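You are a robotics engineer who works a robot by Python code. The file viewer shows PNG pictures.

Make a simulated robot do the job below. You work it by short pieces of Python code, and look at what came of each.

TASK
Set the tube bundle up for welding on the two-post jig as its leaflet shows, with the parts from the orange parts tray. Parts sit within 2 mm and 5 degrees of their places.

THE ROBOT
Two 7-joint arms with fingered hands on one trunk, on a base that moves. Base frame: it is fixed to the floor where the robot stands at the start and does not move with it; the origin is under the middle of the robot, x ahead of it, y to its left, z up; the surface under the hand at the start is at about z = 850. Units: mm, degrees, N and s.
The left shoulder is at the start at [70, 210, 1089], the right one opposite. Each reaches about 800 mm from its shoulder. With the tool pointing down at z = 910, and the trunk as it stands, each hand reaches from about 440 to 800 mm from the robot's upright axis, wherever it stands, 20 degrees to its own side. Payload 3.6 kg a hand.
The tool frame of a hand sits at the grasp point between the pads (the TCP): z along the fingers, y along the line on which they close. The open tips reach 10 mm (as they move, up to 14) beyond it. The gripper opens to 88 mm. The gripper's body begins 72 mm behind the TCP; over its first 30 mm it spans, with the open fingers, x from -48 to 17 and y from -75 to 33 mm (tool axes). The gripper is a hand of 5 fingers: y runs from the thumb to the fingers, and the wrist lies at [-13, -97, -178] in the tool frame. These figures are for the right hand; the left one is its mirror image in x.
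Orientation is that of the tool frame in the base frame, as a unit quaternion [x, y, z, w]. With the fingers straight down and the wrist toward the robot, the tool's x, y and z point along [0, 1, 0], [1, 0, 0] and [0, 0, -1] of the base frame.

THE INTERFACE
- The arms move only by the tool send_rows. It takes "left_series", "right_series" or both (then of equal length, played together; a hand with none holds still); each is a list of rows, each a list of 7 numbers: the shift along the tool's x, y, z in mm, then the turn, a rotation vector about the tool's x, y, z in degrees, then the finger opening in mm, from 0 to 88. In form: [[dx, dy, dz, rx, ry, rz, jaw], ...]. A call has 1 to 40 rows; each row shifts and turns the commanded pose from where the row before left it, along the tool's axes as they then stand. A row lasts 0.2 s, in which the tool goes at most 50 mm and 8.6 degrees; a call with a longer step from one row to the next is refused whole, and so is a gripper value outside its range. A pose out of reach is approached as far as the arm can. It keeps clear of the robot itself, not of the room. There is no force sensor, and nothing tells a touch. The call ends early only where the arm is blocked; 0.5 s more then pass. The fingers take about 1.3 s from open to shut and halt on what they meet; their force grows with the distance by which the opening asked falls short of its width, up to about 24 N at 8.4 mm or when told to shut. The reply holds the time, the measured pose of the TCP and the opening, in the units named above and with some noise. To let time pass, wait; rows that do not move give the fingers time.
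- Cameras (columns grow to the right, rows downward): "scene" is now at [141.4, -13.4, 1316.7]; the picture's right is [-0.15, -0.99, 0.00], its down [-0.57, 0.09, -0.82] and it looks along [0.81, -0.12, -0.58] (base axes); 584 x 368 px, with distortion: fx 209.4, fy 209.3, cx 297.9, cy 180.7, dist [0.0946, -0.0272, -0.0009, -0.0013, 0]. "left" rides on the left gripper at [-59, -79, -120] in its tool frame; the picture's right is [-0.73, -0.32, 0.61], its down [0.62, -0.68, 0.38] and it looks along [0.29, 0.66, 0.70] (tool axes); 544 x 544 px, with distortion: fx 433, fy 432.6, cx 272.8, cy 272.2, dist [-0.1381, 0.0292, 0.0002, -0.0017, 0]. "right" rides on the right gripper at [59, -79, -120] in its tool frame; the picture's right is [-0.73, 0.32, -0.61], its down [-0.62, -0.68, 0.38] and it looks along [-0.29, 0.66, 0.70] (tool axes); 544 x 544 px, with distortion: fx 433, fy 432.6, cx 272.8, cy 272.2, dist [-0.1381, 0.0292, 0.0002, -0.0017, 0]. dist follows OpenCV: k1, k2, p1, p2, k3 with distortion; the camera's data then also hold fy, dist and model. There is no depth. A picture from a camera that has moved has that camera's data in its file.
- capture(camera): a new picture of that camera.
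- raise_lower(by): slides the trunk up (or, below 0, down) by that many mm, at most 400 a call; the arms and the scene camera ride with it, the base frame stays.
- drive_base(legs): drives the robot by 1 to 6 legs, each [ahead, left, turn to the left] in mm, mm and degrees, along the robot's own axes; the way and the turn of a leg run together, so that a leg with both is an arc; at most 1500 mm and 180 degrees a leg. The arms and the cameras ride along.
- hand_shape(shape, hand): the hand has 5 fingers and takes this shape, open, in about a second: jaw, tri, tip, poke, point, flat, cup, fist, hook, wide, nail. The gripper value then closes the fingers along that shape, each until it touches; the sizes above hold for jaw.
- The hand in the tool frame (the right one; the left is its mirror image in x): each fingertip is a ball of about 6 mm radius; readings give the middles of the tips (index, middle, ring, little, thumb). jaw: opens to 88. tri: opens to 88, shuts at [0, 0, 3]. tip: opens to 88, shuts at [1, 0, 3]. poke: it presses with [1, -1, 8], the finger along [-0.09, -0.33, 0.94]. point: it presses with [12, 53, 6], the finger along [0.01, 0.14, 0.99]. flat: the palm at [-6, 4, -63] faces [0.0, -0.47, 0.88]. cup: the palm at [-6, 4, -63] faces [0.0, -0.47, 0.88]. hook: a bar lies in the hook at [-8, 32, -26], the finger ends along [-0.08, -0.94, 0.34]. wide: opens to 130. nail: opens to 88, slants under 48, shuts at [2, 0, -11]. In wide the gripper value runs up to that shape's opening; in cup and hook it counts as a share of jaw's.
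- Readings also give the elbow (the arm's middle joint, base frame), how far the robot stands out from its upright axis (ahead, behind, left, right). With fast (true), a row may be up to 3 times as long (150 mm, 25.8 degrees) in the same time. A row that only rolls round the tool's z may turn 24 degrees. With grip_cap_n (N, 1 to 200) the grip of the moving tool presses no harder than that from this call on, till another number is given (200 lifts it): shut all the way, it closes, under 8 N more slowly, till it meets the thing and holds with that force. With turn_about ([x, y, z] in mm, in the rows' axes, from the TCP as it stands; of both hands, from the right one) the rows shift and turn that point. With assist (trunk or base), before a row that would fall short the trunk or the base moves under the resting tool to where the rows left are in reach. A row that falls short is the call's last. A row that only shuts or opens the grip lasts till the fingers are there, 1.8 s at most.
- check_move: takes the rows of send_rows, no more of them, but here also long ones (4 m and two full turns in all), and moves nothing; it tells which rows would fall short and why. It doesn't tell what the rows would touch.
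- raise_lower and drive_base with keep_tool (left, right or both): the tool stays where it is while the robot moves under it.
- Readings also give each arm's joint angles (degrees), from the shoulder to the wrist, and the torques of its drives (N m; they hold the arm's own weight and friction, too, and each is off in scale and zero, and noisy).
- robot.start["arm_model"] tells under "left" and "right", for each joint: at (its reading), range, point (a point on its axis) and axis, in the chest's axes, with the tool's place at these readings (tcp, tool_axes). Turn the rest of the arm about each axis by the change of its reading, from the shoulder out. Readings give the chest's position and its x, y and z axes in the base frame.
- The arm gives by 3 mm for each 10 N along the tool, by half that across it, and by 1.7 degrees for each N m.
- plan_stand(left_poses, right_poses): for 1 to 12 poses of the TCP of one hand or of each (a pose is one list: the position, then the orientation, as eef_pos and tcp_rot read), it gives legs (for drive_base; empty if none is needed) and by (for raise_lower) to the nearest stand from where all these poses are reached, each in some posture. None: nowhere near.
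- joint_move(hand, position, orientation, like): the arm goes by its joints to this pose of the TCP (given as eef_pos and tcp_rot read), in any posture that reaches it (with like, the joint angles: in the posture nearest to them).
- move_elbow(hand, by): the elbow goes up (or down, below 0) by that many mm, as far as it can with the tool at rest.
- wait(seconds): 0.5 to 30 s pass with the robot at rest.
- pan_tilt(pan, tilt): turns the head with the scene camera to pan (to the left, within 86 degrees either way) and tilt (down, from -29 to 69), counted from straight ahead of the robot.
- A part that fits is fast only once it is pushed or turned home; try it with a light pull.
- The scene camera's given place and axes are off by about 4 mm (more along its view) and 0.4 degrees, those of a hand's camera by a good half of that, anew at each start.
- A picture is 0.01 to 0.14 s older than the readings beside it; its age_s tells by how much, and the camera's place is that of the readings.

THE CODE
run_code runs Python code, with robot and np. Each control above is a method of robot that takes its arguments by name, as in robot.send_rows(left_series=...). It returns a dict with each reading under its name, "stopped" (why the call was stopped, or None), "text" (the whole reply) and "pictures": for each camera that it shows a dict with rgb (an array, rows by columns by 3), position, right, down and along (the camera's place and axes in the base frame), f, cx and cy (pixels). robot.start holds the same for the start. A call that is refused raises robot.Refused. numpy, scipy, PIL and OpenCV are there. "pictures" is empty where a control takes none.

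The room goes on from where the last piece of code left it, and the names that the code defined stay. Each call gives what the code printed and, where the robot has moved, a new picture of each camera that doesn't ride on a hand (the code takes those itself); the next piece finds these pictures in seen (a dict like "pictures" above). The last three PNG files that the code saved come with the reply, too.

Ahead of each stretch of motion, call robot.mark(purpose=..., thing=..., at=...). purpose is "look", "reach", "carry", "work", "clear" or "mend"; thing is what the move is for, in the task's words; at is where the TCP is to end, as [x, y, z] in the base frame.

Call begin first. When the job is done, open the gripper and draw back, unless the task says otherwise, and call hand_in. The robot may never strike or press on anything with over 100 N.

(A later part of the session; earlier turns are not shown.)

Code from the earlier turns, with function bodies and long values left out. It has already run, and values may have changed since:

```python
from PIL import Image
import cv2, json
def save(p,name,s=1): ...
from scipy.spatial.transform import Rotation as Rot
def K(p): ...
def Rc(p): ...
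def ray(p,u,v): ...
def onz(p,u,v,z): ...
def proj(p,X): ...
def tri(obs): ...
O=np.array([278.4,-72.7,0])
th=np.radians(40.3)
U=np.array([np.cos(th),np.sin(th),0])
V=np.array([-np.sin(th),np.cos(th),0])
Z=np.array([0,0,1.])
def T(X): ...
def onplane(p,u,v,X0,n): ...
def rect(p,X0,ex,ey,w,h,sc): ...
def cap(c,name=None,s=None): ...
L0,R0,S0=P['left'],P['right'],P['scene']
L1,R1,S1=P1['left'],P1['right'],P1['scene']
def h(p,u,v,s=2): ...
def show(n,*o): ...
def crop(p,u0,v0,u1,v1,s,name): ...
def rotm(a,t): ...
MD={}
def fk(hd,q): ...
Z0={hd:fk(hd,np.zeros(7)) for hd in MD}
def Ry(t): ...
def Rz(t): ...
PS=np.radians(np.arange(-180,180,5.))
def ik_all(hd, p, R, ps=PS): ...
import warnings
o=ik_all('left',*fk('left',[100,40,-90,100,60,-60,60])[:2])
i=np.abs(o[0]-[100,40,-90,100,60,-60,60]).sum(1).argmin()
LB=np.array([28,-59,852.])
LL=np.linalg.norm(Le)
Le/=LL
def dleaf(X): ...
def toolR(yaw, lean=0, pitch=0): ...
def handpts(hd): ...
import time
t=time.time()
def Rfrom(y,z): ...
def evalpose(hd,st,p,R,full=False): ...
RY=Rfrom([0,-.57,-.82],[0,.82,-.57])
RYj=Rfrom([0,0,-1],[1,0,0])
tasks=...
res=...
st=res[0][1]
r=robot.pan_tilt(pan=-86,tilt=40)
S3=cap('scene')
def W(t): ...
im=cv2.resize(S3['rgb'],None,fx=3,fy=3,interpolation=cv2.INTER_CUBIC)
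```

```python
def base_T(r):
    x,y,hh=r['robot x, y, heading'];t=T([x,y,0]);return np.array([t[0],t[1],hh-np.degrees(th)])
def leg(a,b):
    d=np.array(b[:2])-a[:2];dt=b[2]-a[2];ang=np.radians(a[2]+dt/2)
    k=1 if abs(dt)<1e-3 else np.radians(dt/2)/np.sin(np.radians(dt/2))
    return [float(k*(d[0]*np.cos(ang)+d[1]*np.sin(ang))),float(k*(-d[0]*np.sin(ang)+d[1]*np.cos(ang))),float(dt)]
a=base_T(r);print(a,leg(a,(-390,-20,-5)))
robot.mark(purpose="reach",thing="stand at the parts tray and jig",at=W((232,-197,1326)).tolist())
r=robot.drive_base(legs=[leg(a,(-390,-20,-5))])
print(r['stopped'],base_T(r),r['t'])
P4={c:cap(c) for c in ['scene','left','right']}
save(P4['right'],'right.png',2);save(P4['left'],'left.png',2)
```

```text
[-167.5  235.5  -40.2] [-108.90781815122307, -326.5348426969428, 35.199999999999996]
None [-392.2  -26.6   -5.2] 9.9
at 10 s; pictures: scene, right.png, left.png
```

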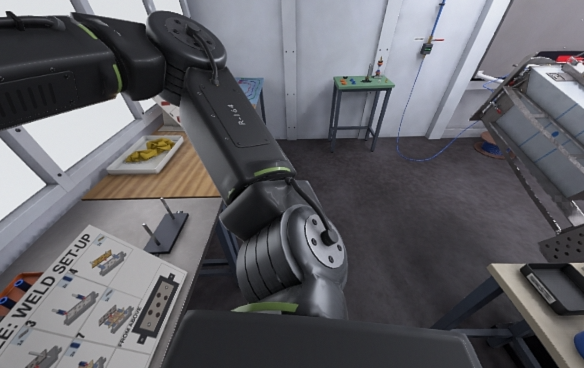

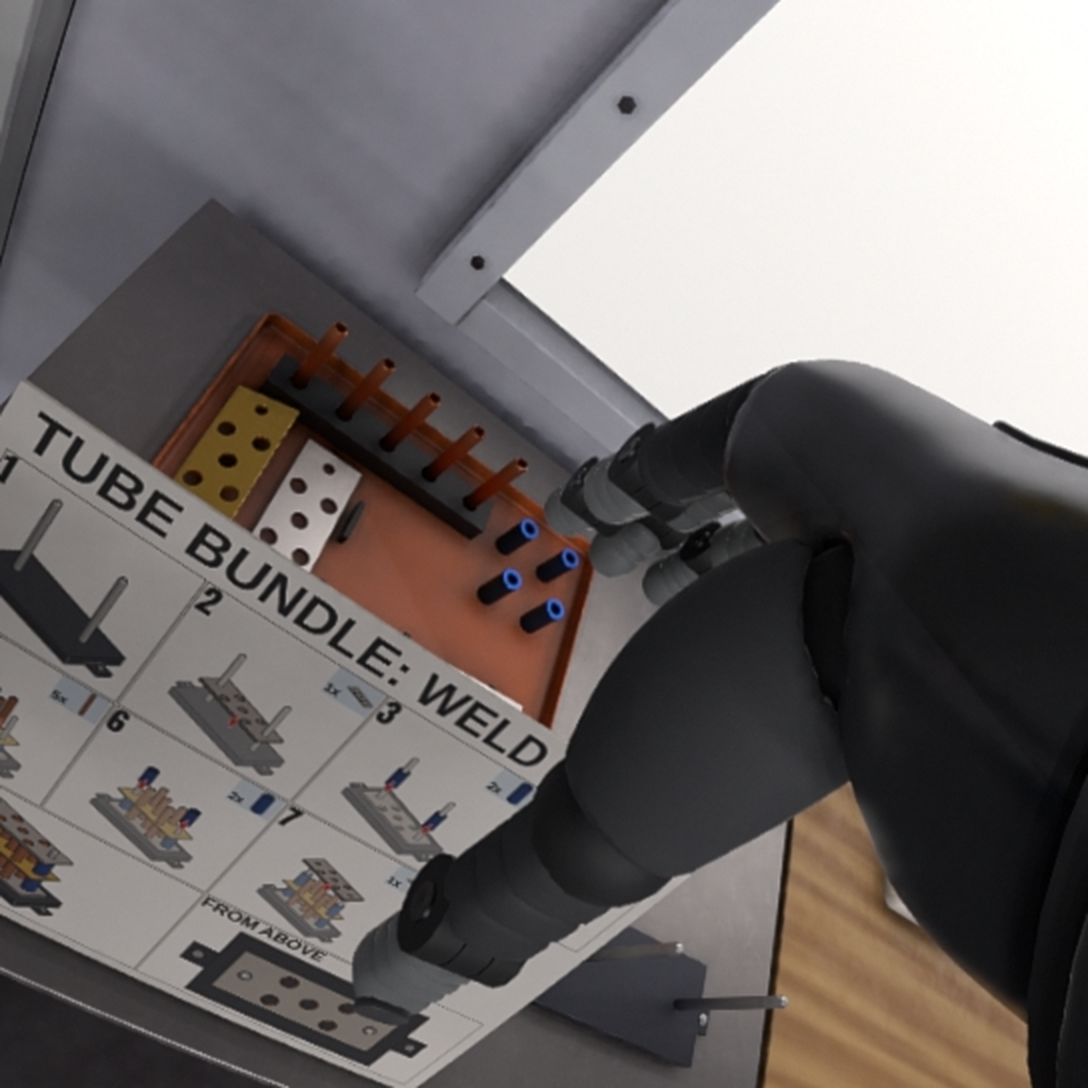

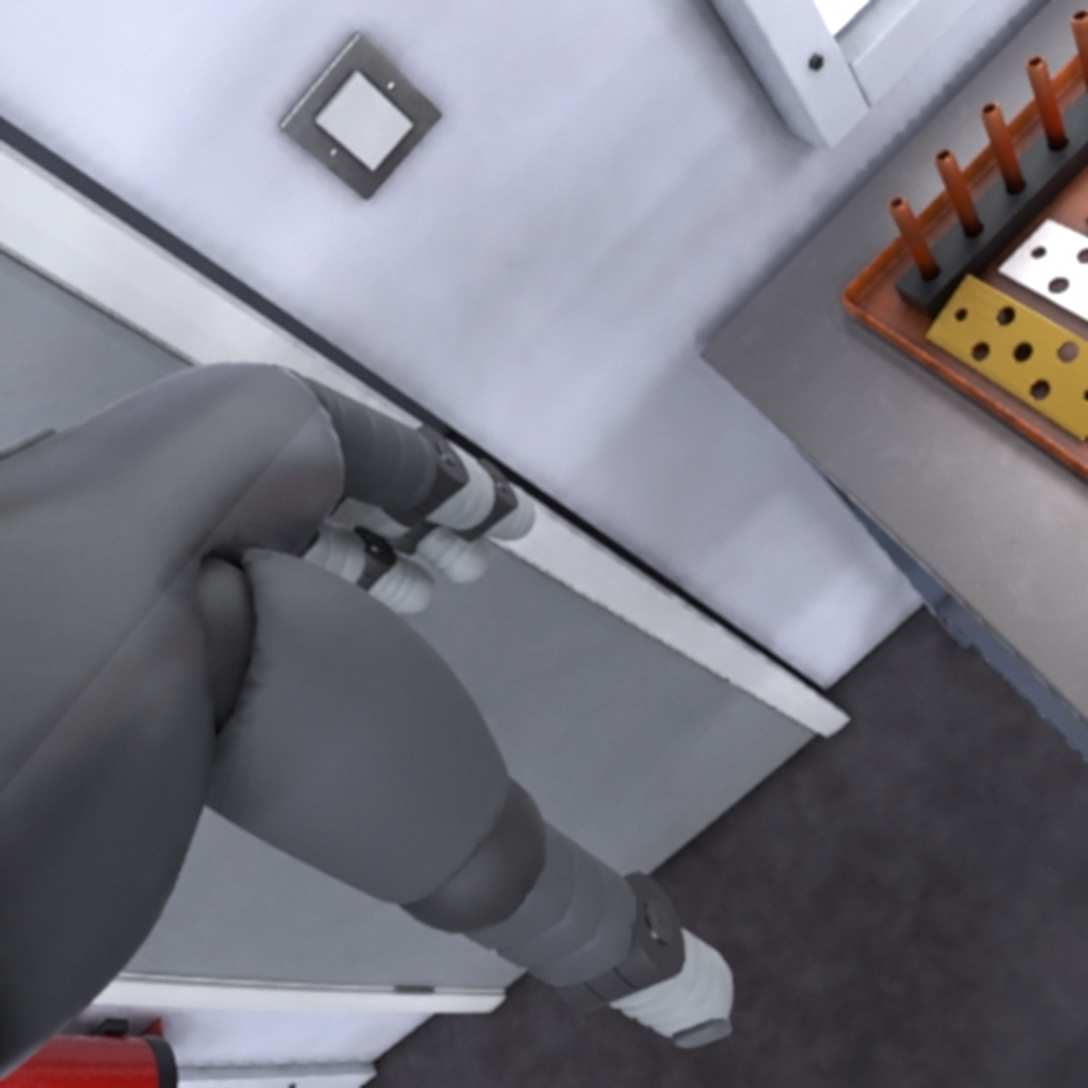

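```python
a=base_T(r)
r=robot.drive_base(legs=[leg(a,(-230,-295,32))])
print(r['stopped'],base_T(r),r['t'])
robot.mark(purpose="look",thing="parts tray and jig",at=r['right_eef_pos'])
r=robot.pan_tilt(pan=-50,tilt=52)
print(r['text'])
P5={c:cap(c,c+'.png') for c in ['scene','left','right']}
```

```text
None [-225.6 -287.3   32.2] 13.0
t: 14.4
left_eef_pos: [282.2, 80.9, 1294.6]
left_tcp_rot: [0.154, 0.988, 0.0, 0.0]
left_opening: 87.7
left_shape: jaw
left_fingertips: [[-5.1, 49.3, 1.6], [8.2, 49.9, 3.1], [23.0, 49.7, 0.7], [36.0, 48.2, -16.2], [-0.1, -50.3, 0.4]]
left_joint angles: [118.4, 52.2, -96.5, 119.4, 78.8, -81.1, 68.4]
left_joint torques: [11.79, -3.75, 6.23, -1.19, -0.58, 0.33, 0.04]
left_elbow: [-43.9, -62.2, 1436.9]
right_eef_pos: [564.3, -50.7, 1327.5]
right_tcp_rot: [0.154, 0.988, -0.001, 0.0]
right_opening: 87.5
right_shape: jaw
right_fingertips: [[4.4, 49.2, 2.2], [-9.4, 49.3, 3.0], [-23.9, 49.8, 0.0], [-35.5, 48.4, -16.1], [-0.1, -49.2, 1.3]]
right_joint angles: [131.8, 49.1, -102.4, 123.8, 87.6, -81.0, 74.5]
right_joint torques: [10.8, -2.4, 3.26, -1.94, -0.4, 0.22, 0.04]
right_elbow: [766.9, -337.2, 1479.4]
trunk travel left (down, up): [-874.0, 66.0]
robot x, y, heading: [292.2, -437.7, 72.5]
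stands out: [557.0, 267.0, 500.0, 491.0]
chest position: [292.1, -436.3, 1338.2]
chest axes: [[0.303, 0.953, -0.0024], [-0.953, 0.303, 0.0], [0.0007, 0.0023, 1.0]]
head pan, tilt: [-50.0, 52.1]
at 14 s; pictures: scene, scene.png, left.png, right.png
```

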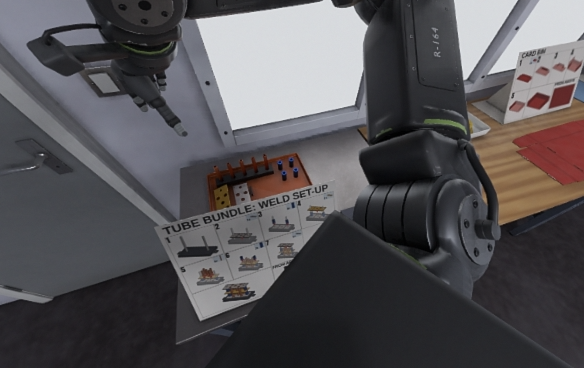

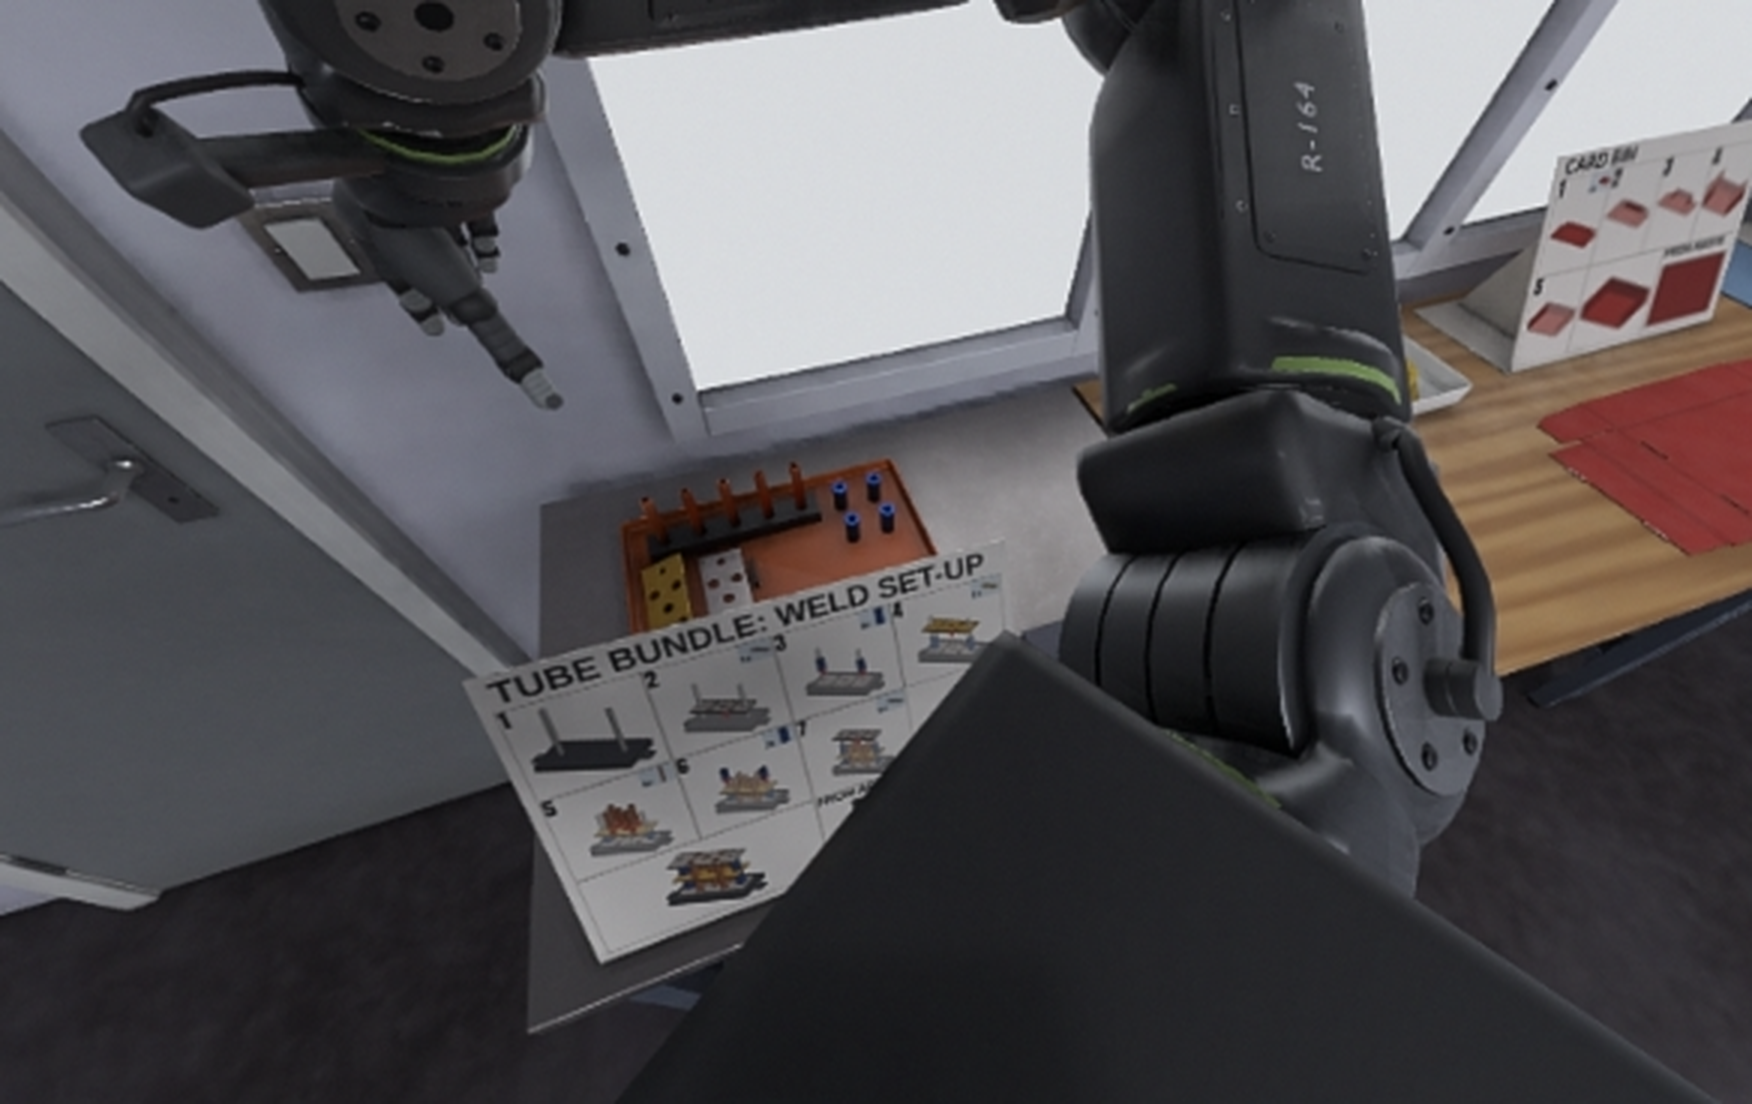

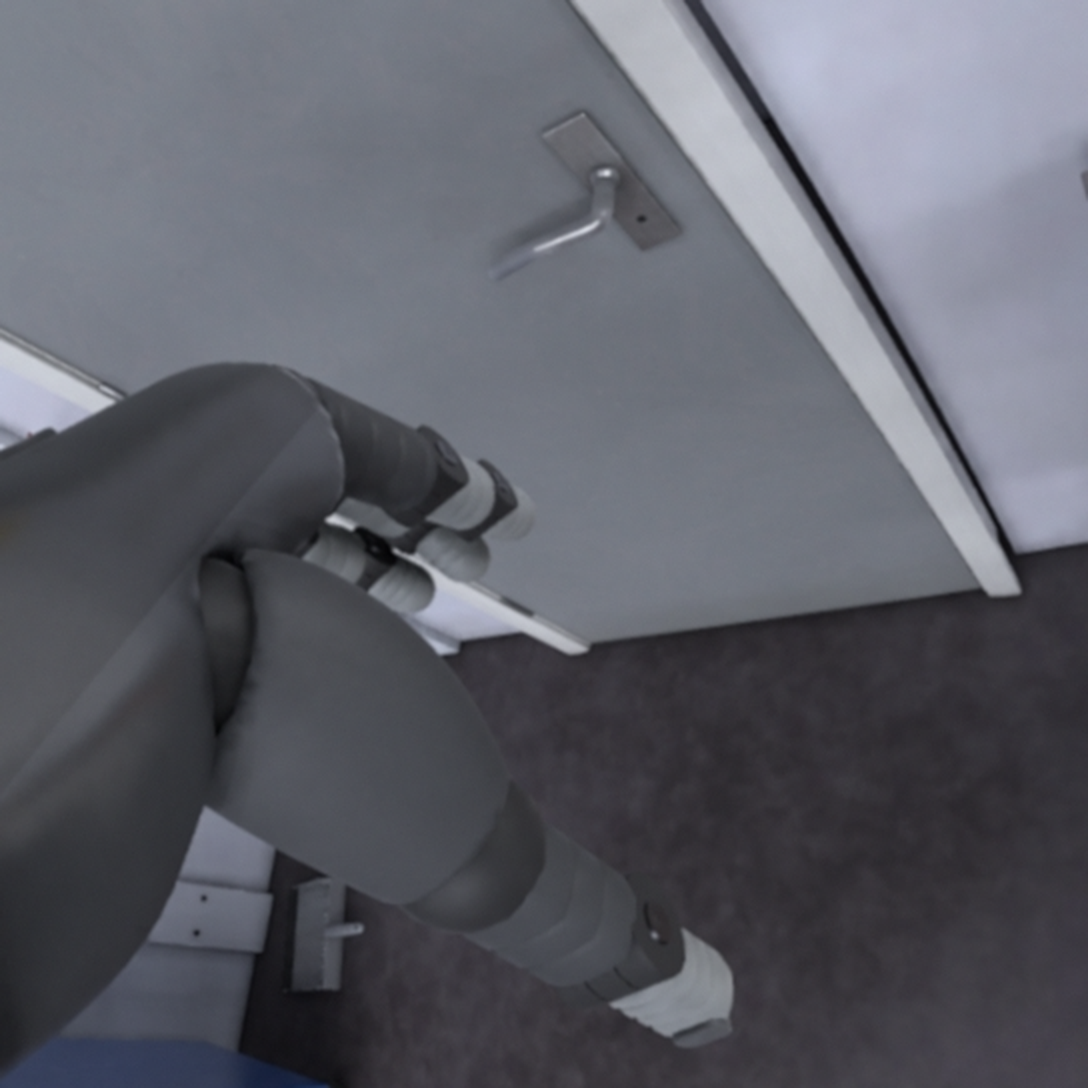

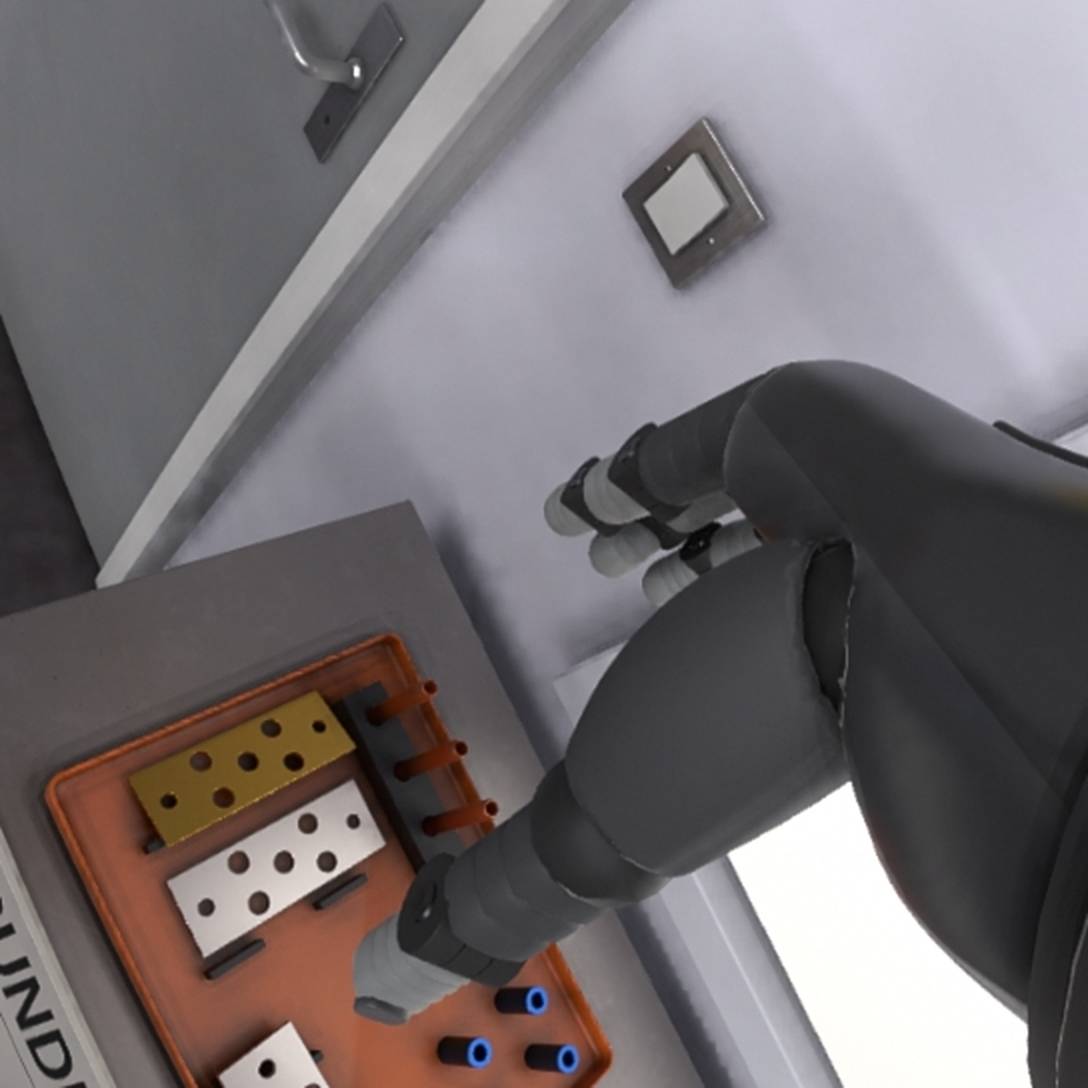

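```python
np.set_printoptions(precision=4,suppress=True,linewidth=160)
for i in range(6):
    c=robot.capture(camera='right');p=c['pictures']['right']
    print([k for k in c.keys()] if i==0 else '',p['position'],p['right'],p['along'],c.get('right_eef_pos'),c.get('right_tcp_rot'))
print(c['text'])
print(robot.check_move(right_series=[[0,0,10,0,0,0,80]]))
```

```text
['stopped', 'text', 'taken', 'pictures'] [ 483.3 -109.3 1447.4] [0.7903 0.0882 0.6063] [ 0.4749  0.5372 -0.697 ] None None
 [ 483.3 -109.3 1447.4] [0.7903 0.0882 0.6063] [ 0.4749  0.5372 -0.697 ] None None
 [ 483.3 -109.3 1447.4] [0.7903 0.0882 0.6063] [ 0.4749  0.5372 -0.697 ] None None
 [ 483.3 -109.3 1447.4] [0.7903 0.0882 0.6063] [ 0.4749  0.5372 -0.697 ] None None
 [ 483.3 -109.3 1447.4] [0.7903 0.0882 0.6063] [ 0.4749  0.5372 -0.697 ] None None
 [ 483.3 -109.3 1447.4] [0.7903 0.0882 0.6063] [ 0.4749  0.5372 -0.697 ] None None
taken
{'stopped': None, 'text': 'every row is in reach\nright fingertips at the last pose, as now bent (base frame): [[575.0, -5.0, 1316.0], [588.0, -8.0, 1315.0], [601.0, -13.0, 1318.0], [613.0, -19.0, 1334.0], [549.0, -101.0, 1317.0]]', 'every row is in reach': '', 'right fingertips at the last pose, as now bent (base frame)': [[575.0, -5.0, 1316.0], [588.0, -8.0, 1315.0], [601.0, -13.0, 1318.0], [613.0, -19.0, 1334.0], [549.0, -101.0, 1317.0]], 'pictures': {}}
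at 14 s; pictures: scene
```

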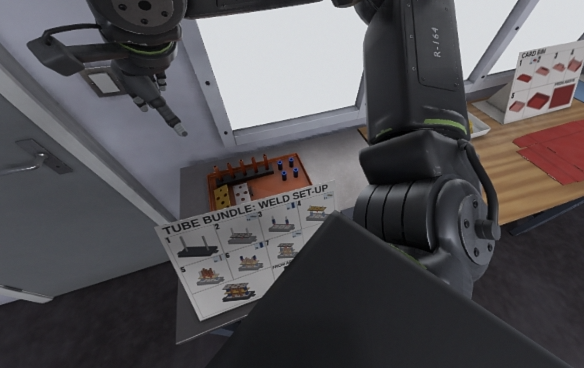

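```python
for p,pos,q in [(R0,[452.0,-142.4,1077.6],[.707,.707,0,-.001]),(R1,[451.7,-141.6,1326.4],[.707,.707,0,-.001]),(P5['right'],[564.3,-50.7,1327.5],[.154,.988,-.001,0])]:
    R=Rot.from_quat(q).as_matrix();print(p['position'],R.T@(p['position']-pos),(R.T@Rc(p)).T.ravel())
for p,pos,q in [(L0,[493.0,167.7,1043.9],[.707,.707,0,0]),(L1,[494.3,167.0,1294.5],[.707,.707,-.001,-.001]),(P5['left'],[282.2,80.9,1294.6],[.154,.988,0,0])]:
    R=Rot.from_quat(q).as_matrix();print(p['position'],R.T@(p['position']-pos),(R.T@Rc(p)).T.ravel())
for hd in MD:
    q=r[hd+'_joint angles'];t,R,_,_=fk(hd,q);Cx=np.array(r['chest axes']).T
    print(np.array(r['chest position'])+Cx@t,r[hd+'_eef_pos'])
print(r['right_eef_pos'],r['right_tcp_rot'])
crop(P5['right'],10,300,260,544,5,'a.png');crop(P4['right'],60,140,310,340,5,'b.png');crop(P4['right'],250,440,420,544,7,'c.png')
```

```text
[ 372.3  -82.3 1195.9] [  60.2672  -79.8672 -118.102 ] [-0.724   0.3227 -0.6097 -0.6247 -0.6814  0.3814 -0.2924  0.6569  0.695 ]
[ 373.   -84.4 1446.8] [  57.3702  -78.8702 -120.2075] [-0.7259  0.3243 -0.6064 -0.6235 -0.6826  0.3814 -0.2903  0.6549  0.6978]
[ 483.3 -109.3 1447.4] [  59.2858  -80.709  -119.759 ] [-0.7262  0.3233 -0.6067 -0.624  -0.6805  0.3842 -0.2887  0.6576  0.6958]
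[ 413.5  106.4 1165.2] [ -61.3  -79.5 -121.3] [-0.7252 -0.3249  0.6071  0.6242 -0.6823  0.3806  0.2906  0.6549  0.6976]
[ 415.2  105.7 1415.3] [ -61.3     -79.4414 -120.5758] [-0.7275 -0.3221  0.6058  0.6226 -0.6809  0.3857  0.2883  0.6578  0.6958]
[ 315.5  -13.7 1415.7] [ -60.5115  -79.9776 -121.1   ] [-0.727  -0.3217  0.6066  0.6217 -0.6834  0.3826  0.2915  0.6553  0.6969]
[ 281.4518   78.3212 1297.0467] [282.2, 80.9, 1294.6]
[ 562.62    -54.1109 1329.8217] [564.3, -50.7, 1327.5]
[564.3, -50.7, 1327.5] [0.154, 0.988, -0.001, 0.0]
at 14 s; pictures: a.png, b.png, c.png
```

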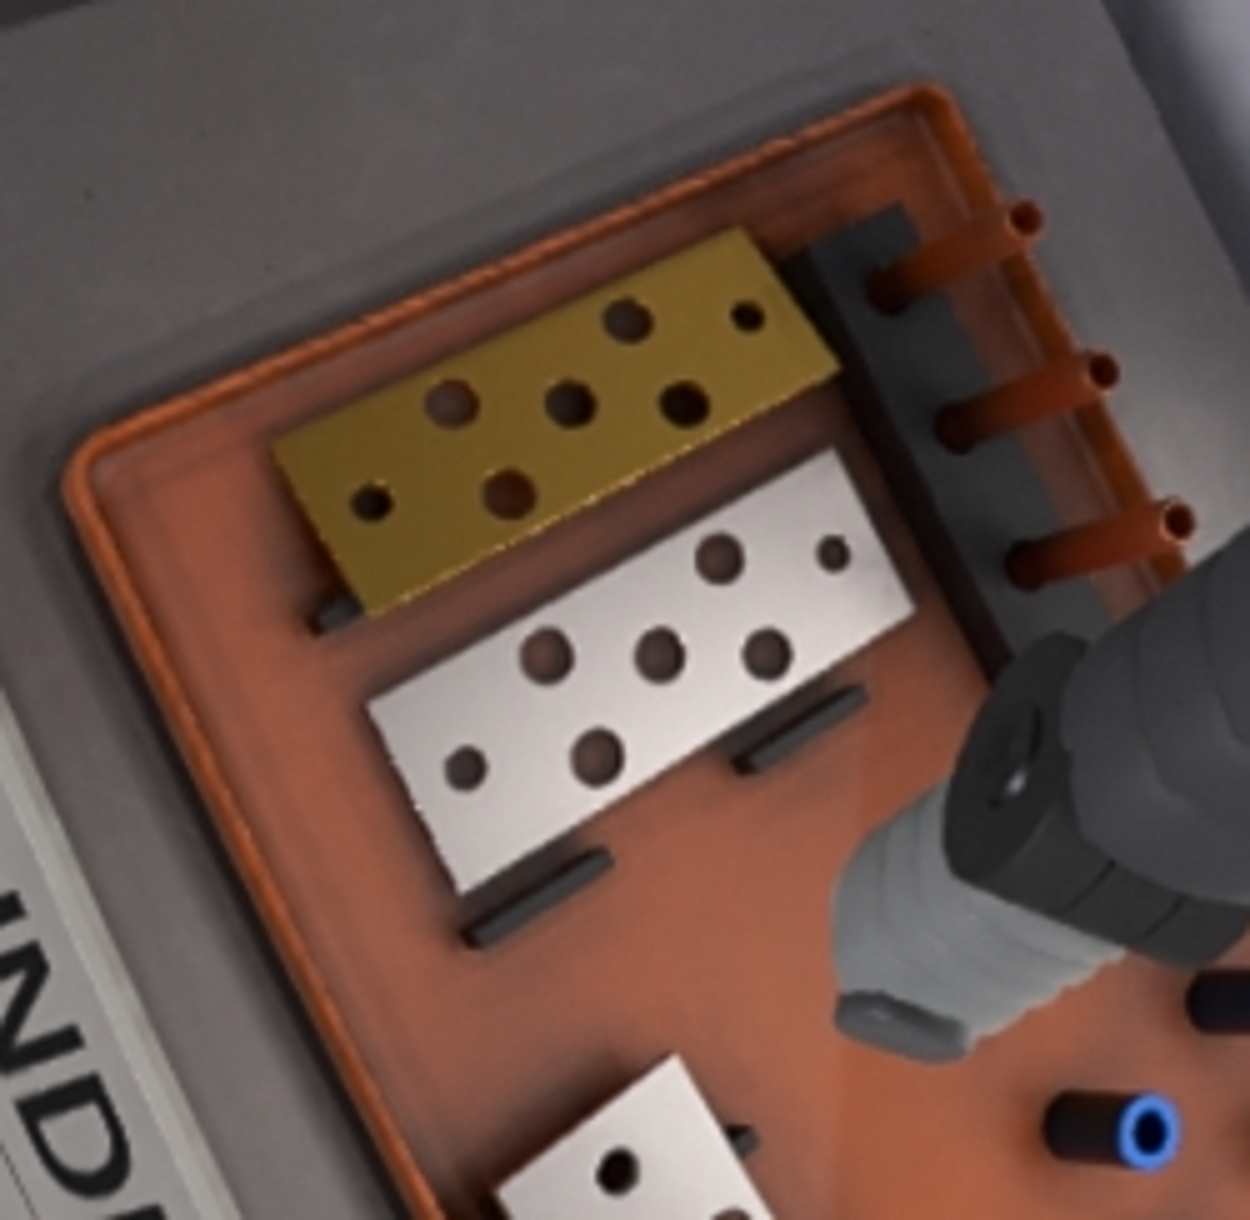

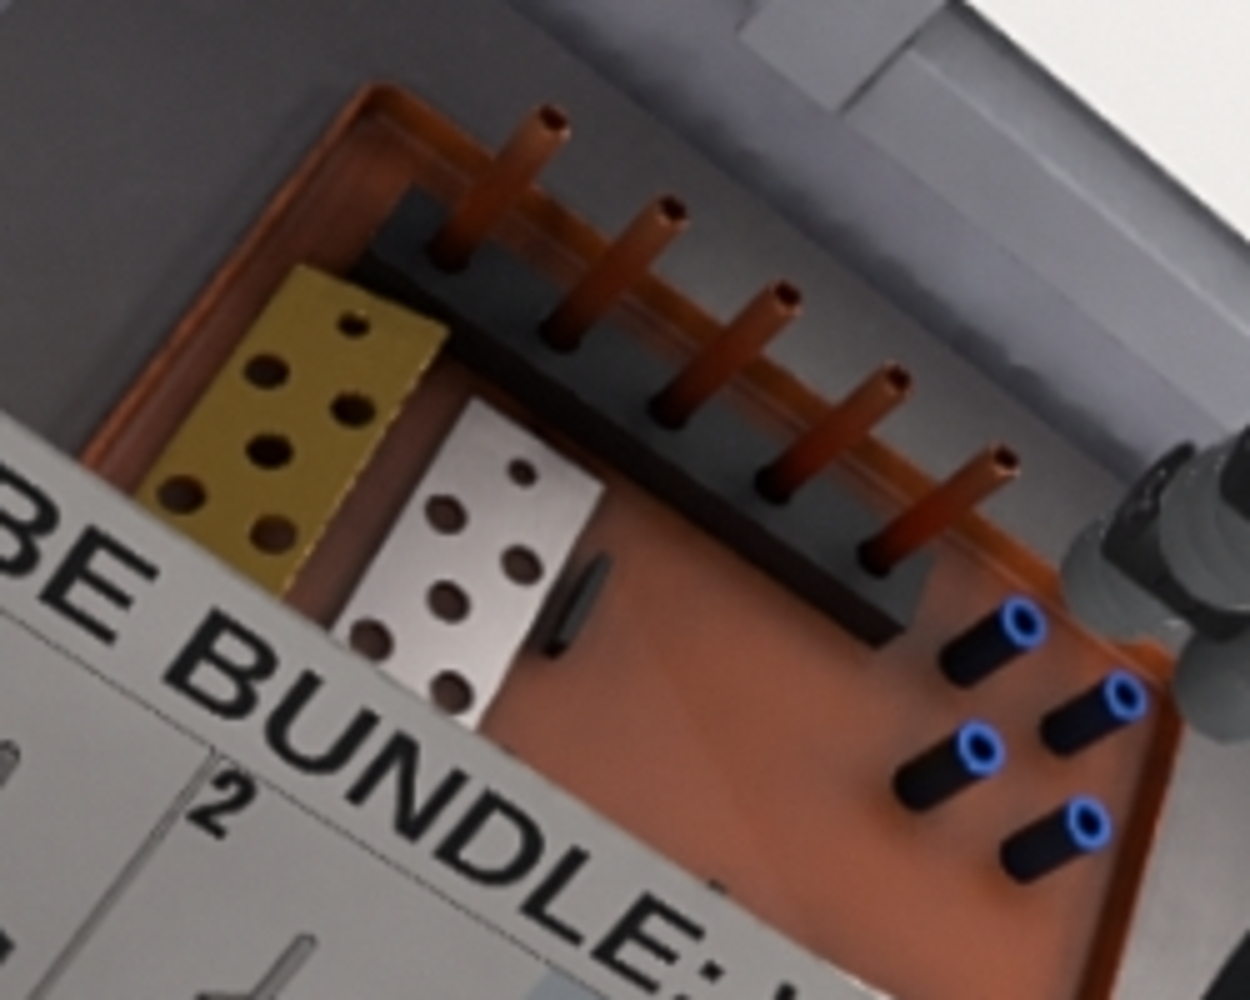

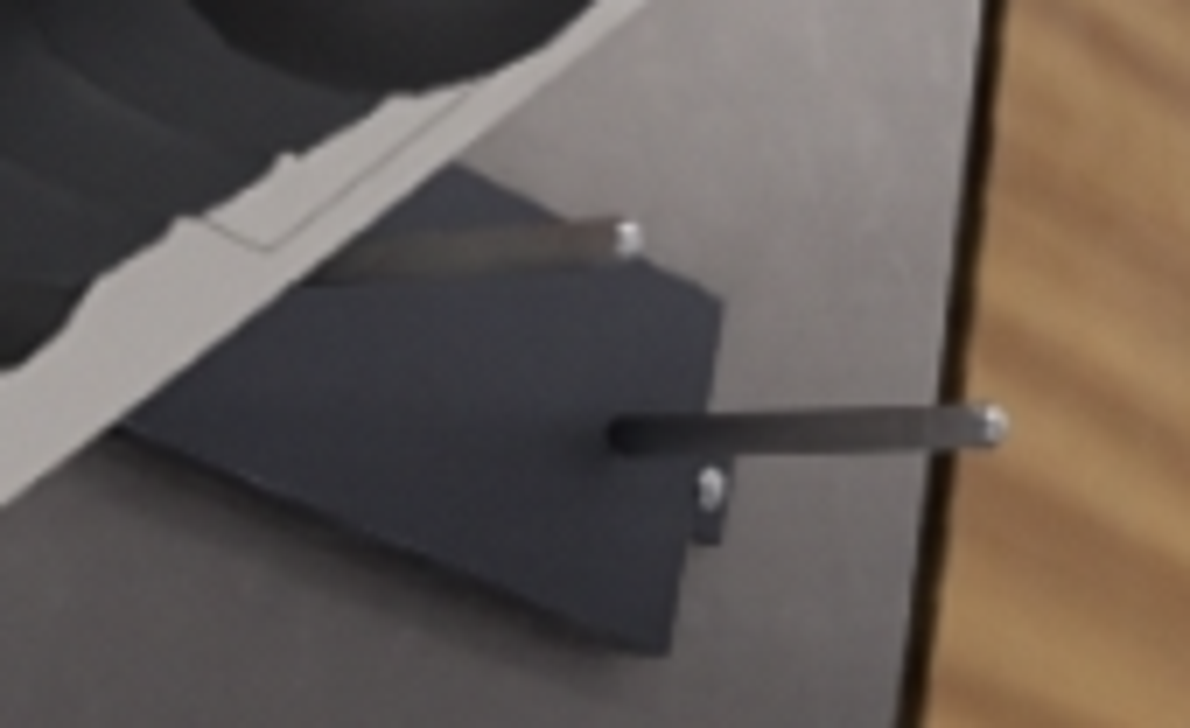

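```python
from scipy.optimize import least_squares
from scipy.ndimage import map_coordinates,gaussian_filter
np.set_printoptions(precision=2,suppress=True,linewidth=170)
MT=np.array([U,V,Z])  # base->table rotation
class Cam:
    def __init__(s,p,name='right'):
        s.p=p;s.name=name;s.pos0=T(p['position']);s.R0=MT@Rot.from_matrix(Rc(p)).as_matrix();s.pos=s.pos0.copy();s.R=s.R0.copy()
        s.rgb=p['rgb'];s.g=np.stack([gaussian_filter(p['rgb'][...,i].astype(float),.6) for i in range(3)]);s.mask=None
    def adj(s,*ds):
        pos=s.pos0.copy();R=s.R0.copy()
        for d in ds:
            pos=pos+R@d[:3];R=R@Rot.from_rotvec(np.radians(d[3:6])).as_matrix()
        s.pos,s.R=pos,R
    def pc(s,c):
        p=s.p;x=c[:,0]/c[:,2];y=c[:,1]/c[:,2];r2=x*x+y*y;k1,k2,p1,p2,k3=p['dist'];f=1+k1*r2+k2*r2*r2
        return np.c_[(x*f+2*p1*x*y+p2*(r2+2*x*x))*p['f']+p['cx'],(y*f+p1*(r2+2*y*y)+2*p2*x*y)*p['fy']+p['cy']]
    def proj(s,X): return s.pc((np.atleast_2d(X)-s.pos)@s.R)
    def ray(s,u,v):
        x=cv2.undistortPointsIter(np.array([[[u,v]]],float),K(s.p),np.array(s.p['dist']),None,None,(3,100,1e-9))[0,0]
        d=s.R@np.array([x[0],x[1],1.]);return d/np.linalg.norm(d)
    def onz(s,u,v,z):
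        d=s.ray(u,v);return s.pos+d*(z-s.pos[2])/d[2]
def triC(obs):
    A=np.zeros((3,3));b=np.zeros(3)
    for c,u,v in obs:
        d=c.ray(u,v);M=np.eye(3)-np.outer(d,d);A+=M;b+=M@c.pos
    X=np.linalg.solve(A,b);return X,np.array([c.proj(X)[0]-[u,v] for c,u,v in obs]).ravel()
def circ(c,r,n=16,R=np.eye(3),a0=0,a1=360):
    a=np.radians(a0+(a1-a0)*(np.arange(n)+.5)/n)
    return np.array(c)+np.c_[r*np.cos(a),r*np.sin(a),0*a]@R.T,np.c_[-np.sin(a),np.cos(a),0*a]@R.T
def seg(a,b,n=10,m=.06):
    a=np.array(a,float);b=np.array(b,float);t=np.linspace(m,1-m,n)[:,None];return a+(b-a)*t,np.tile((b-a)/np.linalg.norm(b-a),(n,1))
def cat(l): return np.vstack([x[0] for x in l]),np.vstack([x[1] for x in l])
def rv(v): return Rot.from_rotvec(np.radians(v)).as_matrix()
def plate_local(g,outline=True,holes=True):
    L,Wd,pp,a,b,rh,rp=g[:7];l=[]
    if holes:
        l+=[circ((x,y,0),rh,16) for x,y in [(0,0),(a,b),(a,-b),(-a,b),(-a,-b)]]+[circ((x,0,0),rp,16) for x in (pp,-pp)]
    if outline:
        C=[(L,Wd,0),(L,-Wd,0),(-L,-Wd,0),(-L,Wd,0)];l+=[seg(C[i],C[(i+1)%4],8 if i%2==0 else 20) for i in range(4)]
    return cat(l)
def place(m,c,R): return m[0]@R.T+c,m[1]@R.T
def measure(cam,m,rng=3,thr=6,pol=None):
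    X,Tn=m;c=(X-cam.pos)@cam.R;a=cam.proj(X);b=cam.proj(X+Tn*.2);t=b-a;t/=np.linalg.norm(t,axis=1)[:,None]+1e-12;n=np.c_[t[:,1],-t[:,0]]
    ss=np.arange(-rng-1,rng+1.01,.25);pts=a[:,None]+n[:,None]*ss[None,:,None]
    prof=0
    for o in (-.7,0,.7):
        q=pts+t[:,None]*o;prof=prof+np.stack([map_coordinates(g,[q[...,1],q[...,0]],order=1,mode='nearest') for g in cam.g],-1)/3
    d=prof[:,4:]-prof[:,:-4];s2=ss[2:-2]
    gm=np.linalg.norm(d,axis=-1)/1.73 if pol is None else np.maximum((d@np.array(pol[0]))*np.array(pol[1]).reshape(-1,1),0)
    w=gm*np.exp(-.5*(s2/(rng*1.0))**2);i=np.clip(w.argmax(1),2,len(s2)-3);k=np.arange(len(i))
    for _ in range(4):
        i=np.clip(i+np.where(gm[k,i+1]>gm[k,i],1,np.where(gm[k,i-1]>gm[k,i],-1,0)),2,len(s2)-3)
    y0,y1,y2=gm[k,i-2],gm[k,i],gm[k,i+2];den=y0-2*y1+y2
    off=s2[i]+np.clip(np.where(den<-1e-6,.25*(y0-y2)/np.minimum(den,-1e-6),0),-.5,.5)
    H,Wi=cam.rgb.shape[:2]
    ok=(y1>thr)&(y1>=y0)&(y1>=y2)&(a[:,0]>3)&(a[:,0]<Wi-4)&(a[:,1]>3)&(a[:,1]<H-4)&(c[:,2]>10)&(np.hypot(c[:,0],c[:,1])<1.3*c[:,2])
    if cam.mask is not None: ok&=~cam.mask[np.clip(a[:,1].astype(int),0,H-1),np.clip(a[:,0].astype(int),0,Wi-1)]
    return a+n*off[:,None],n,ok
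def polymask(polys,s=2,shape=(544,544)):
    m=np.zeros(shape,'u1')
    for p in polys: cv2.fillPoly(m,[np.round(np.array(p)/s).astype('i4')],1)
    return m>0
def draw(cam,ms,box=None,s=4,name='a.png',col=(0,255,0),gam=1):
    H,Wi=cam.rgb.shape[:2];u0,v0,u1,v1=box or (0,0,Wi,H)
    im=cam.rgb[v0:v1,u0:u1]
    if gam!=1: im=(255*(im/255.)**gam).astype('u1')
    im=cv2.resize(im,None,fx=s,fy=s,interpolation=cv2.INTER_CUBIC)
    for m in ms:
        X=m[0] if isinstance(m,tuple) else np.atleast_2d(m)
        for a in cam.proj(X):
            if np.isfinite(a).all() and np.abs(a).max()<2000: cv2.circle(im,(int(round((a[0]-u0+.5)*s-.5)),int(round((a[1]-v0+.5)*s-.5))),1,col,-1)
    if name: Image.fromarray(im).save(name)
    return im
CM=dict(L0=Cam(L0,'left'),L1=Cam(L1,'left'),L4=Cam(P4['left'],'left'),R1=Cam(R1),R4=Cam(P4['right']),R5=Cam(P5['right']))
HANDJ=[(345,960),(400,880),(540,790),(575,690),(640,600),(580,580),(535,510),(640,415),(780,350),(1088,420),(1088,1088),(850,790),(620,915),(400,1035),(350,1020)]
CM['R1'].mask=polymask([HANDJ,[(0,605),(1088,605),(1088,1088),(0,1088)]]);CM['R4'].mask=polymask([HANDJ,[(0,365),(560,720),(700,900),(400,1088),(0,1088)]]);CM['R5'].mask=polymask([HANDJ])
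def c5(u,v,o,s=5): return o[0]+(u+.5)/s-.5,o[1]+(v+.5)/s-.5
def c2(u,v): return (u+.5)/2-.5,(v+.5)/2-.5
o5=(10,300);o4=(60,140);o1=(0,110);o0=(300,0)
PT={'Af':dict(L0=c5(500,591,o0),L1=c2(940,464),R1=c5(265,459,o1),R4=c5(522,471,o4),R5=c5(833,553,o5),L4=c2(1038,252)),
'Ac':dict(L0=c5(802,552,o0),L1=c2(1029,468),R1=c5(277,638,o1),R4=c5(448,601,o4),R5=c5(660,655,o5)),
'An':dict(L0=c5(1154,511,o0),R1=c5(294,832,o1),R5=c5(465,767,o5)),
'Yf':dict(L0=c5(366,892,o0),L1=c2(907,556),R4=c5(353,325,o4),R5=c5(747,316,o5),L4=c2(961,314)),
'Yc':dict(L0=c5(676,877,o0),L1=c2(997,565),R4=c5(269,451,o4),R5=c5(570,404,o5),L4=c2(1022,351)),
'Yn':dict(L0=c5(1047,861,o0),R1=c5(15,799,o1),R5=c5(371,502,o5)),
'Yh':dict(L0=c5(532,800,o0),L1=c2(957,539),R1=c5(64,499,o1),R4=c5(352,410,o4),R5=c5(685,403,o5),L4=c2(1005,315)),
'Yl':dict(L0=c5(517,968,o0),L1=c2(952,584),R4=c5(266,371,o4),R5=c5(628,320,o5),L4=c2(980,351)),
'Bl':dict(R1=c5(670,866,o1),R5=c5(617,1171,o5)),
't1':dict(L0=c2(577,226),L1=c2(807,480),R1=c5(107,95,o1),R4=c5(551,119,o4),R5=c5(1023,218,o5),L4=c2(897,202)),
't2':dict(L0=c5(22,350,o0),L1=c2(824,415),R1=c5(287,128,o1),R4=c5(671,210,o4),R5=c5(1100,370,o5),L4=c2(943,156)),
't3':dict(L0=c5(95,165,o0),L1=c2(840,354),R1=c5(453,157,o1),R4=c5(786,294,o4),R5=c5(1177,518,o5)),
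't4':dict(L1=c2(855,295),R1=c5(607,187,o1),R4=c5(896,378,o4)),
't5':dict(L1=c2(868,240),R1=c5(751,213,o1),R4=c5(1003,459,o4)),
's1':dict(L1=c2(911,233),R1=c5(830,346,o1),R4=c5(1022,621,o4),R5=c2(535,1000)),
's2':dict(L1=c2(922,181),R1=c5(958,366,o1),R4=c5(1124,696,o4),R5=c2(566,1059)),
's3':dict(L1=c2(991,222),R1=c5(857,499,o1),R4=c5(980,747,o4),R5=c5(1149,1131,o5)),
's4':dict(L1=c2(1000,170),R1=c5(989,515,o1),R4=c5(1087,822,o4))}
names=list(CM);pn=list(PT)
X0=np.array([triC([(CM[k],*v) for k,v in PT[n].items()])[0] for n in pn])
SIGN=np.array([1,1,1,.13,.13,.13]);SIGM=np.array([1.5,1.5,2.5,.25,.25,.25])
def res(x):
    ml={'left':x[:6],'right':x[6:12]};out=[x[:6]/SIGM,x[6:12]/SIGM]
    for i,k in enumerate(names):
        d=x[12+6*i:18+6*i];CM[k].adj(ml[CM[k].name],d);out.append(d/SIGN)
    X=x[12+6*len(names):].reshape(-1,3)
    for j,n in enumerate(pn):
        for k,v in PT[n].items(): out.append((CM[k].proj(X[j])[0]-v)/.3)
    return np.concatenate(out)
sol=least_squares(res,np.r_[np.zeros(12+6*len(names)),X0.ravel()],loss='soft_l1');rr=res(sol.x)
print(sol.x[:12+6*len(names)].reshape(-1,6),np.std(rr[48:])*.3)
XP=dict(zip(pn,sol.x[12+6*len(names):].reshape(-1,3)))
for n in pn:print(n,XP[n])
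```

```text
[[ 0.33  0.67 -0.01 -0.12  0.14  0.16]
 [ 0.27  0.66 -3.26  0.15  0.16 -0.03]
 [-0.04 -0.3  -0.1   0.02  0.03 -0.06]
 [ 0.37  0.58  0.38 -0.09  0.    0.19]
 [-0.16  0.05 -0.26  0.02  0.   -0.01]
 [-0.09 -0.19 -0.83  0.04  0.03 -0.03]
 [ 0.14 -0.07  0.21 -0.02 -0.    0.1 ]
 [ 0.07  0.62  0.12  0.02  0.01 -0.07]] 0.16308489754813668
Af [ 428.14 -214.67  859.37]
Ac [ 368.01 -215.97  859.55]
An [ 307.89 -217.25  859.79]
Yf [ 432.43 -141.92  865.34]
Yc [ 372.77 -143.76  865.17]
Yn [ 312.21 -145.17  865.97]
Yh [ 400.79 -156.92  870.37]
Yl [ 400.06 -128.53  860.7 ]
Bl [ 294.08 -321.32  874.86]
t1 [ 472.4  -152.48  955.78]
t2 [ 472.61 -198.31  957.08]
t3 [ 474.02 -243.77  956.91]
t4 [ 474.49 -289.53  957.23]
t5 [ 476.54 -335.91  956.34]
s1 [ 477.53 -391.62  894.82]
s2 [ 478.65 -441.93  894.86]
s3 [ 417.1  -392.62  896.81]
s4 [ 419.02 -443.33  894.86]
at 14 s; pictures: none, as the robot has not moved
```

```python
def BA(cams,x0,modelfn,prior=None,iters=(3,2,1.5),mount0=None,sign=SIGN,thr=6,verbose=True,fixm=False):
    # cams: dict; modelfn(x,key)->(X,T) or None
    ks=list(cams);nx=len(x0);m0=np.zeros(12) if mount0 is None else np.array(mount0)
    x=np.r_[x0,m0,np.concatenate([getattr(cams[k],'d',np.zeros(6)) for k in ks])]
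    def setc(x):
        ml={'left':x[nx:nx+6],'right':x[nx+6:nx+12]}
        for i,k in enumerate(ks): cams[k].d=x[nx+12+6*i:nx+18+6*i].copy();cams[k].adj(ml[cams[k].name],cams[k].d)
    for rng in iters:
        setc(x);M={k:measure(cams[k],modelfn(x[:nx],k),rng,thr) for k in ks}
        def res(x):
            setc(x);out=[]
            for k in ks:
                a,n,ok=M[k];e=((cams[k].proj(modelfn(x[:nx],k)[0][ok])-a[ok])*n[ok]).sum(1)/.35
                out.append(np.sign(e)*np.sqrt(np.log1p(e*e)))
            out+=[(x[nx:nx+12]-m0)/.02 if fixm else x[nx:nx+12]/np.tile(SIGM,2),(x[nx+12:].reshape(-1,6)/sign).ravel()]
            if prior is not None: out.append(prior(x[:nx]))
            return np.concatenate(out)
        sol=least_squares(res,x,max_nfev=15,diff_step=None);x=sol.x
    setc(x)
    if verbose:
        for k in ks:
            a,n,ok=M[k];e=((cams[k].proj(modelfn(x[:nx],k)[0][ok])-a[ok])*n[ok]).sum(1);print(k,ok.sum(),'med',round(np.median(np.abs(e)),2),cams[k].d)
        print('mount',x[nx:nx+12])
    sd=np.sqrt(np.diag(np.linalg.pinv(sol.jac.T@sol.jac)))[:nx]
    return x[:nx],x[nx:nx+12],sd
for i,k in enumerate(names): CM[k].d=sol.x[12+6*i:18+6*i].copy()
MOUNT=sol.x[:12].copy()
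def PR(x): return Rz(np.radians(x[5]))@rv([x[3],x[4],0])
def tray_model(x,k):
    l=[place(plate_local(x[:7]),x[14:17],PR(x[14:20])),place(plate_local(x[7:14]),x[20:23],PR(x[20:26]))]
    if k in('R1','R5'): l.append(place(plate_local(x[:7]),x[26:29],PR(x[26:32])))
    for i in range(4):
        c=(x[35+2*i],x[36+2*i],x[34]);l+=[circ(c,x[32],16),circ(c,x[33],12)]
    return cat(l)
g0=[76,27,60,28,15,7,5]
x0=np.r_[g0,g0,[368,-216,859.5,0,0,1.2],[372.6,-143.6,865.4,-19,0,1.5],[296.5,-381.3,875,0,0,92.5],9,5,895,np.concatenate([XP[f's{i}'][:2] for i in (1,2,3,4)])]
xt,MOUNT,sd=BA(CM,x0,tray_model,mount0=MOUNT,prior=lambda x:np.r_[x[[17,18,29,30]]/.3],iters=(3,2,1.5))
print('steel',xt[:7],'\nyellow',xt[7:14],'\nA',xt[14:20],'\nY',xt[20:26],'\nB',xt[26:32],'\nsp',xt[32:])
draw(CM['R5'],[tray_model(xt,'R5')],(10,300,300,544),5,'a.png');draw(CM['L0'],[tray_model(xt,'L0')],(300,0,544,230),5,'b.png');_=draw(CM['R1'],[tray_model(xt,'R1')],(0,110,240,320),5,'c.png')
```

```text
L0 327 med 0.11 [ 0.17 -0.62 -0.22  0.02  0.02 -0.07]
L1 374 med 0.18 [ 0.36  1.05  0.44 -0.1   0.04  0.07]
L4 196 med 0.19 [-0.27 -0.11 -0.04  0.05 -0.01  0.04]
R1 525 med 0.11 [-0.17 -0.17 -0.44  0.04  0.02 -0.05]
R4 337 med 0.09 [ 0.17  0.18  0.06  0.   -0.    0.11]
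R5 450 med 0.12 [ 0.38  0.31 -0.05  0.01  0.   -0.06]
mount [ 0.58  0.73  1.09 -0.1   0.17  0.15  0.84  0.73 -2.72  0.16  0.07  0.01]
steel [75.1  26.98 59.87 27.94 14.96  7.15  5.11] 
yellow [75.33 27.17 59.92 27.96 15.01  6.94  4.84] 
A [ 367.68 -215.6   859.82   -0.02   -0.      1.36] 
Y [ 372.13 -143.47  866.06  -17.51    0.22    1.74] 
B [ 298.14 -381.36  872.75   -0.04   -0.21   93.45] 
sp [  10.08    4.7   895.07  478.12 -391.94  479.17 -441.8   418.15 -393.43  419.21 -443.17]
at 14 s; pictures: a.png, b.png, c.png
```

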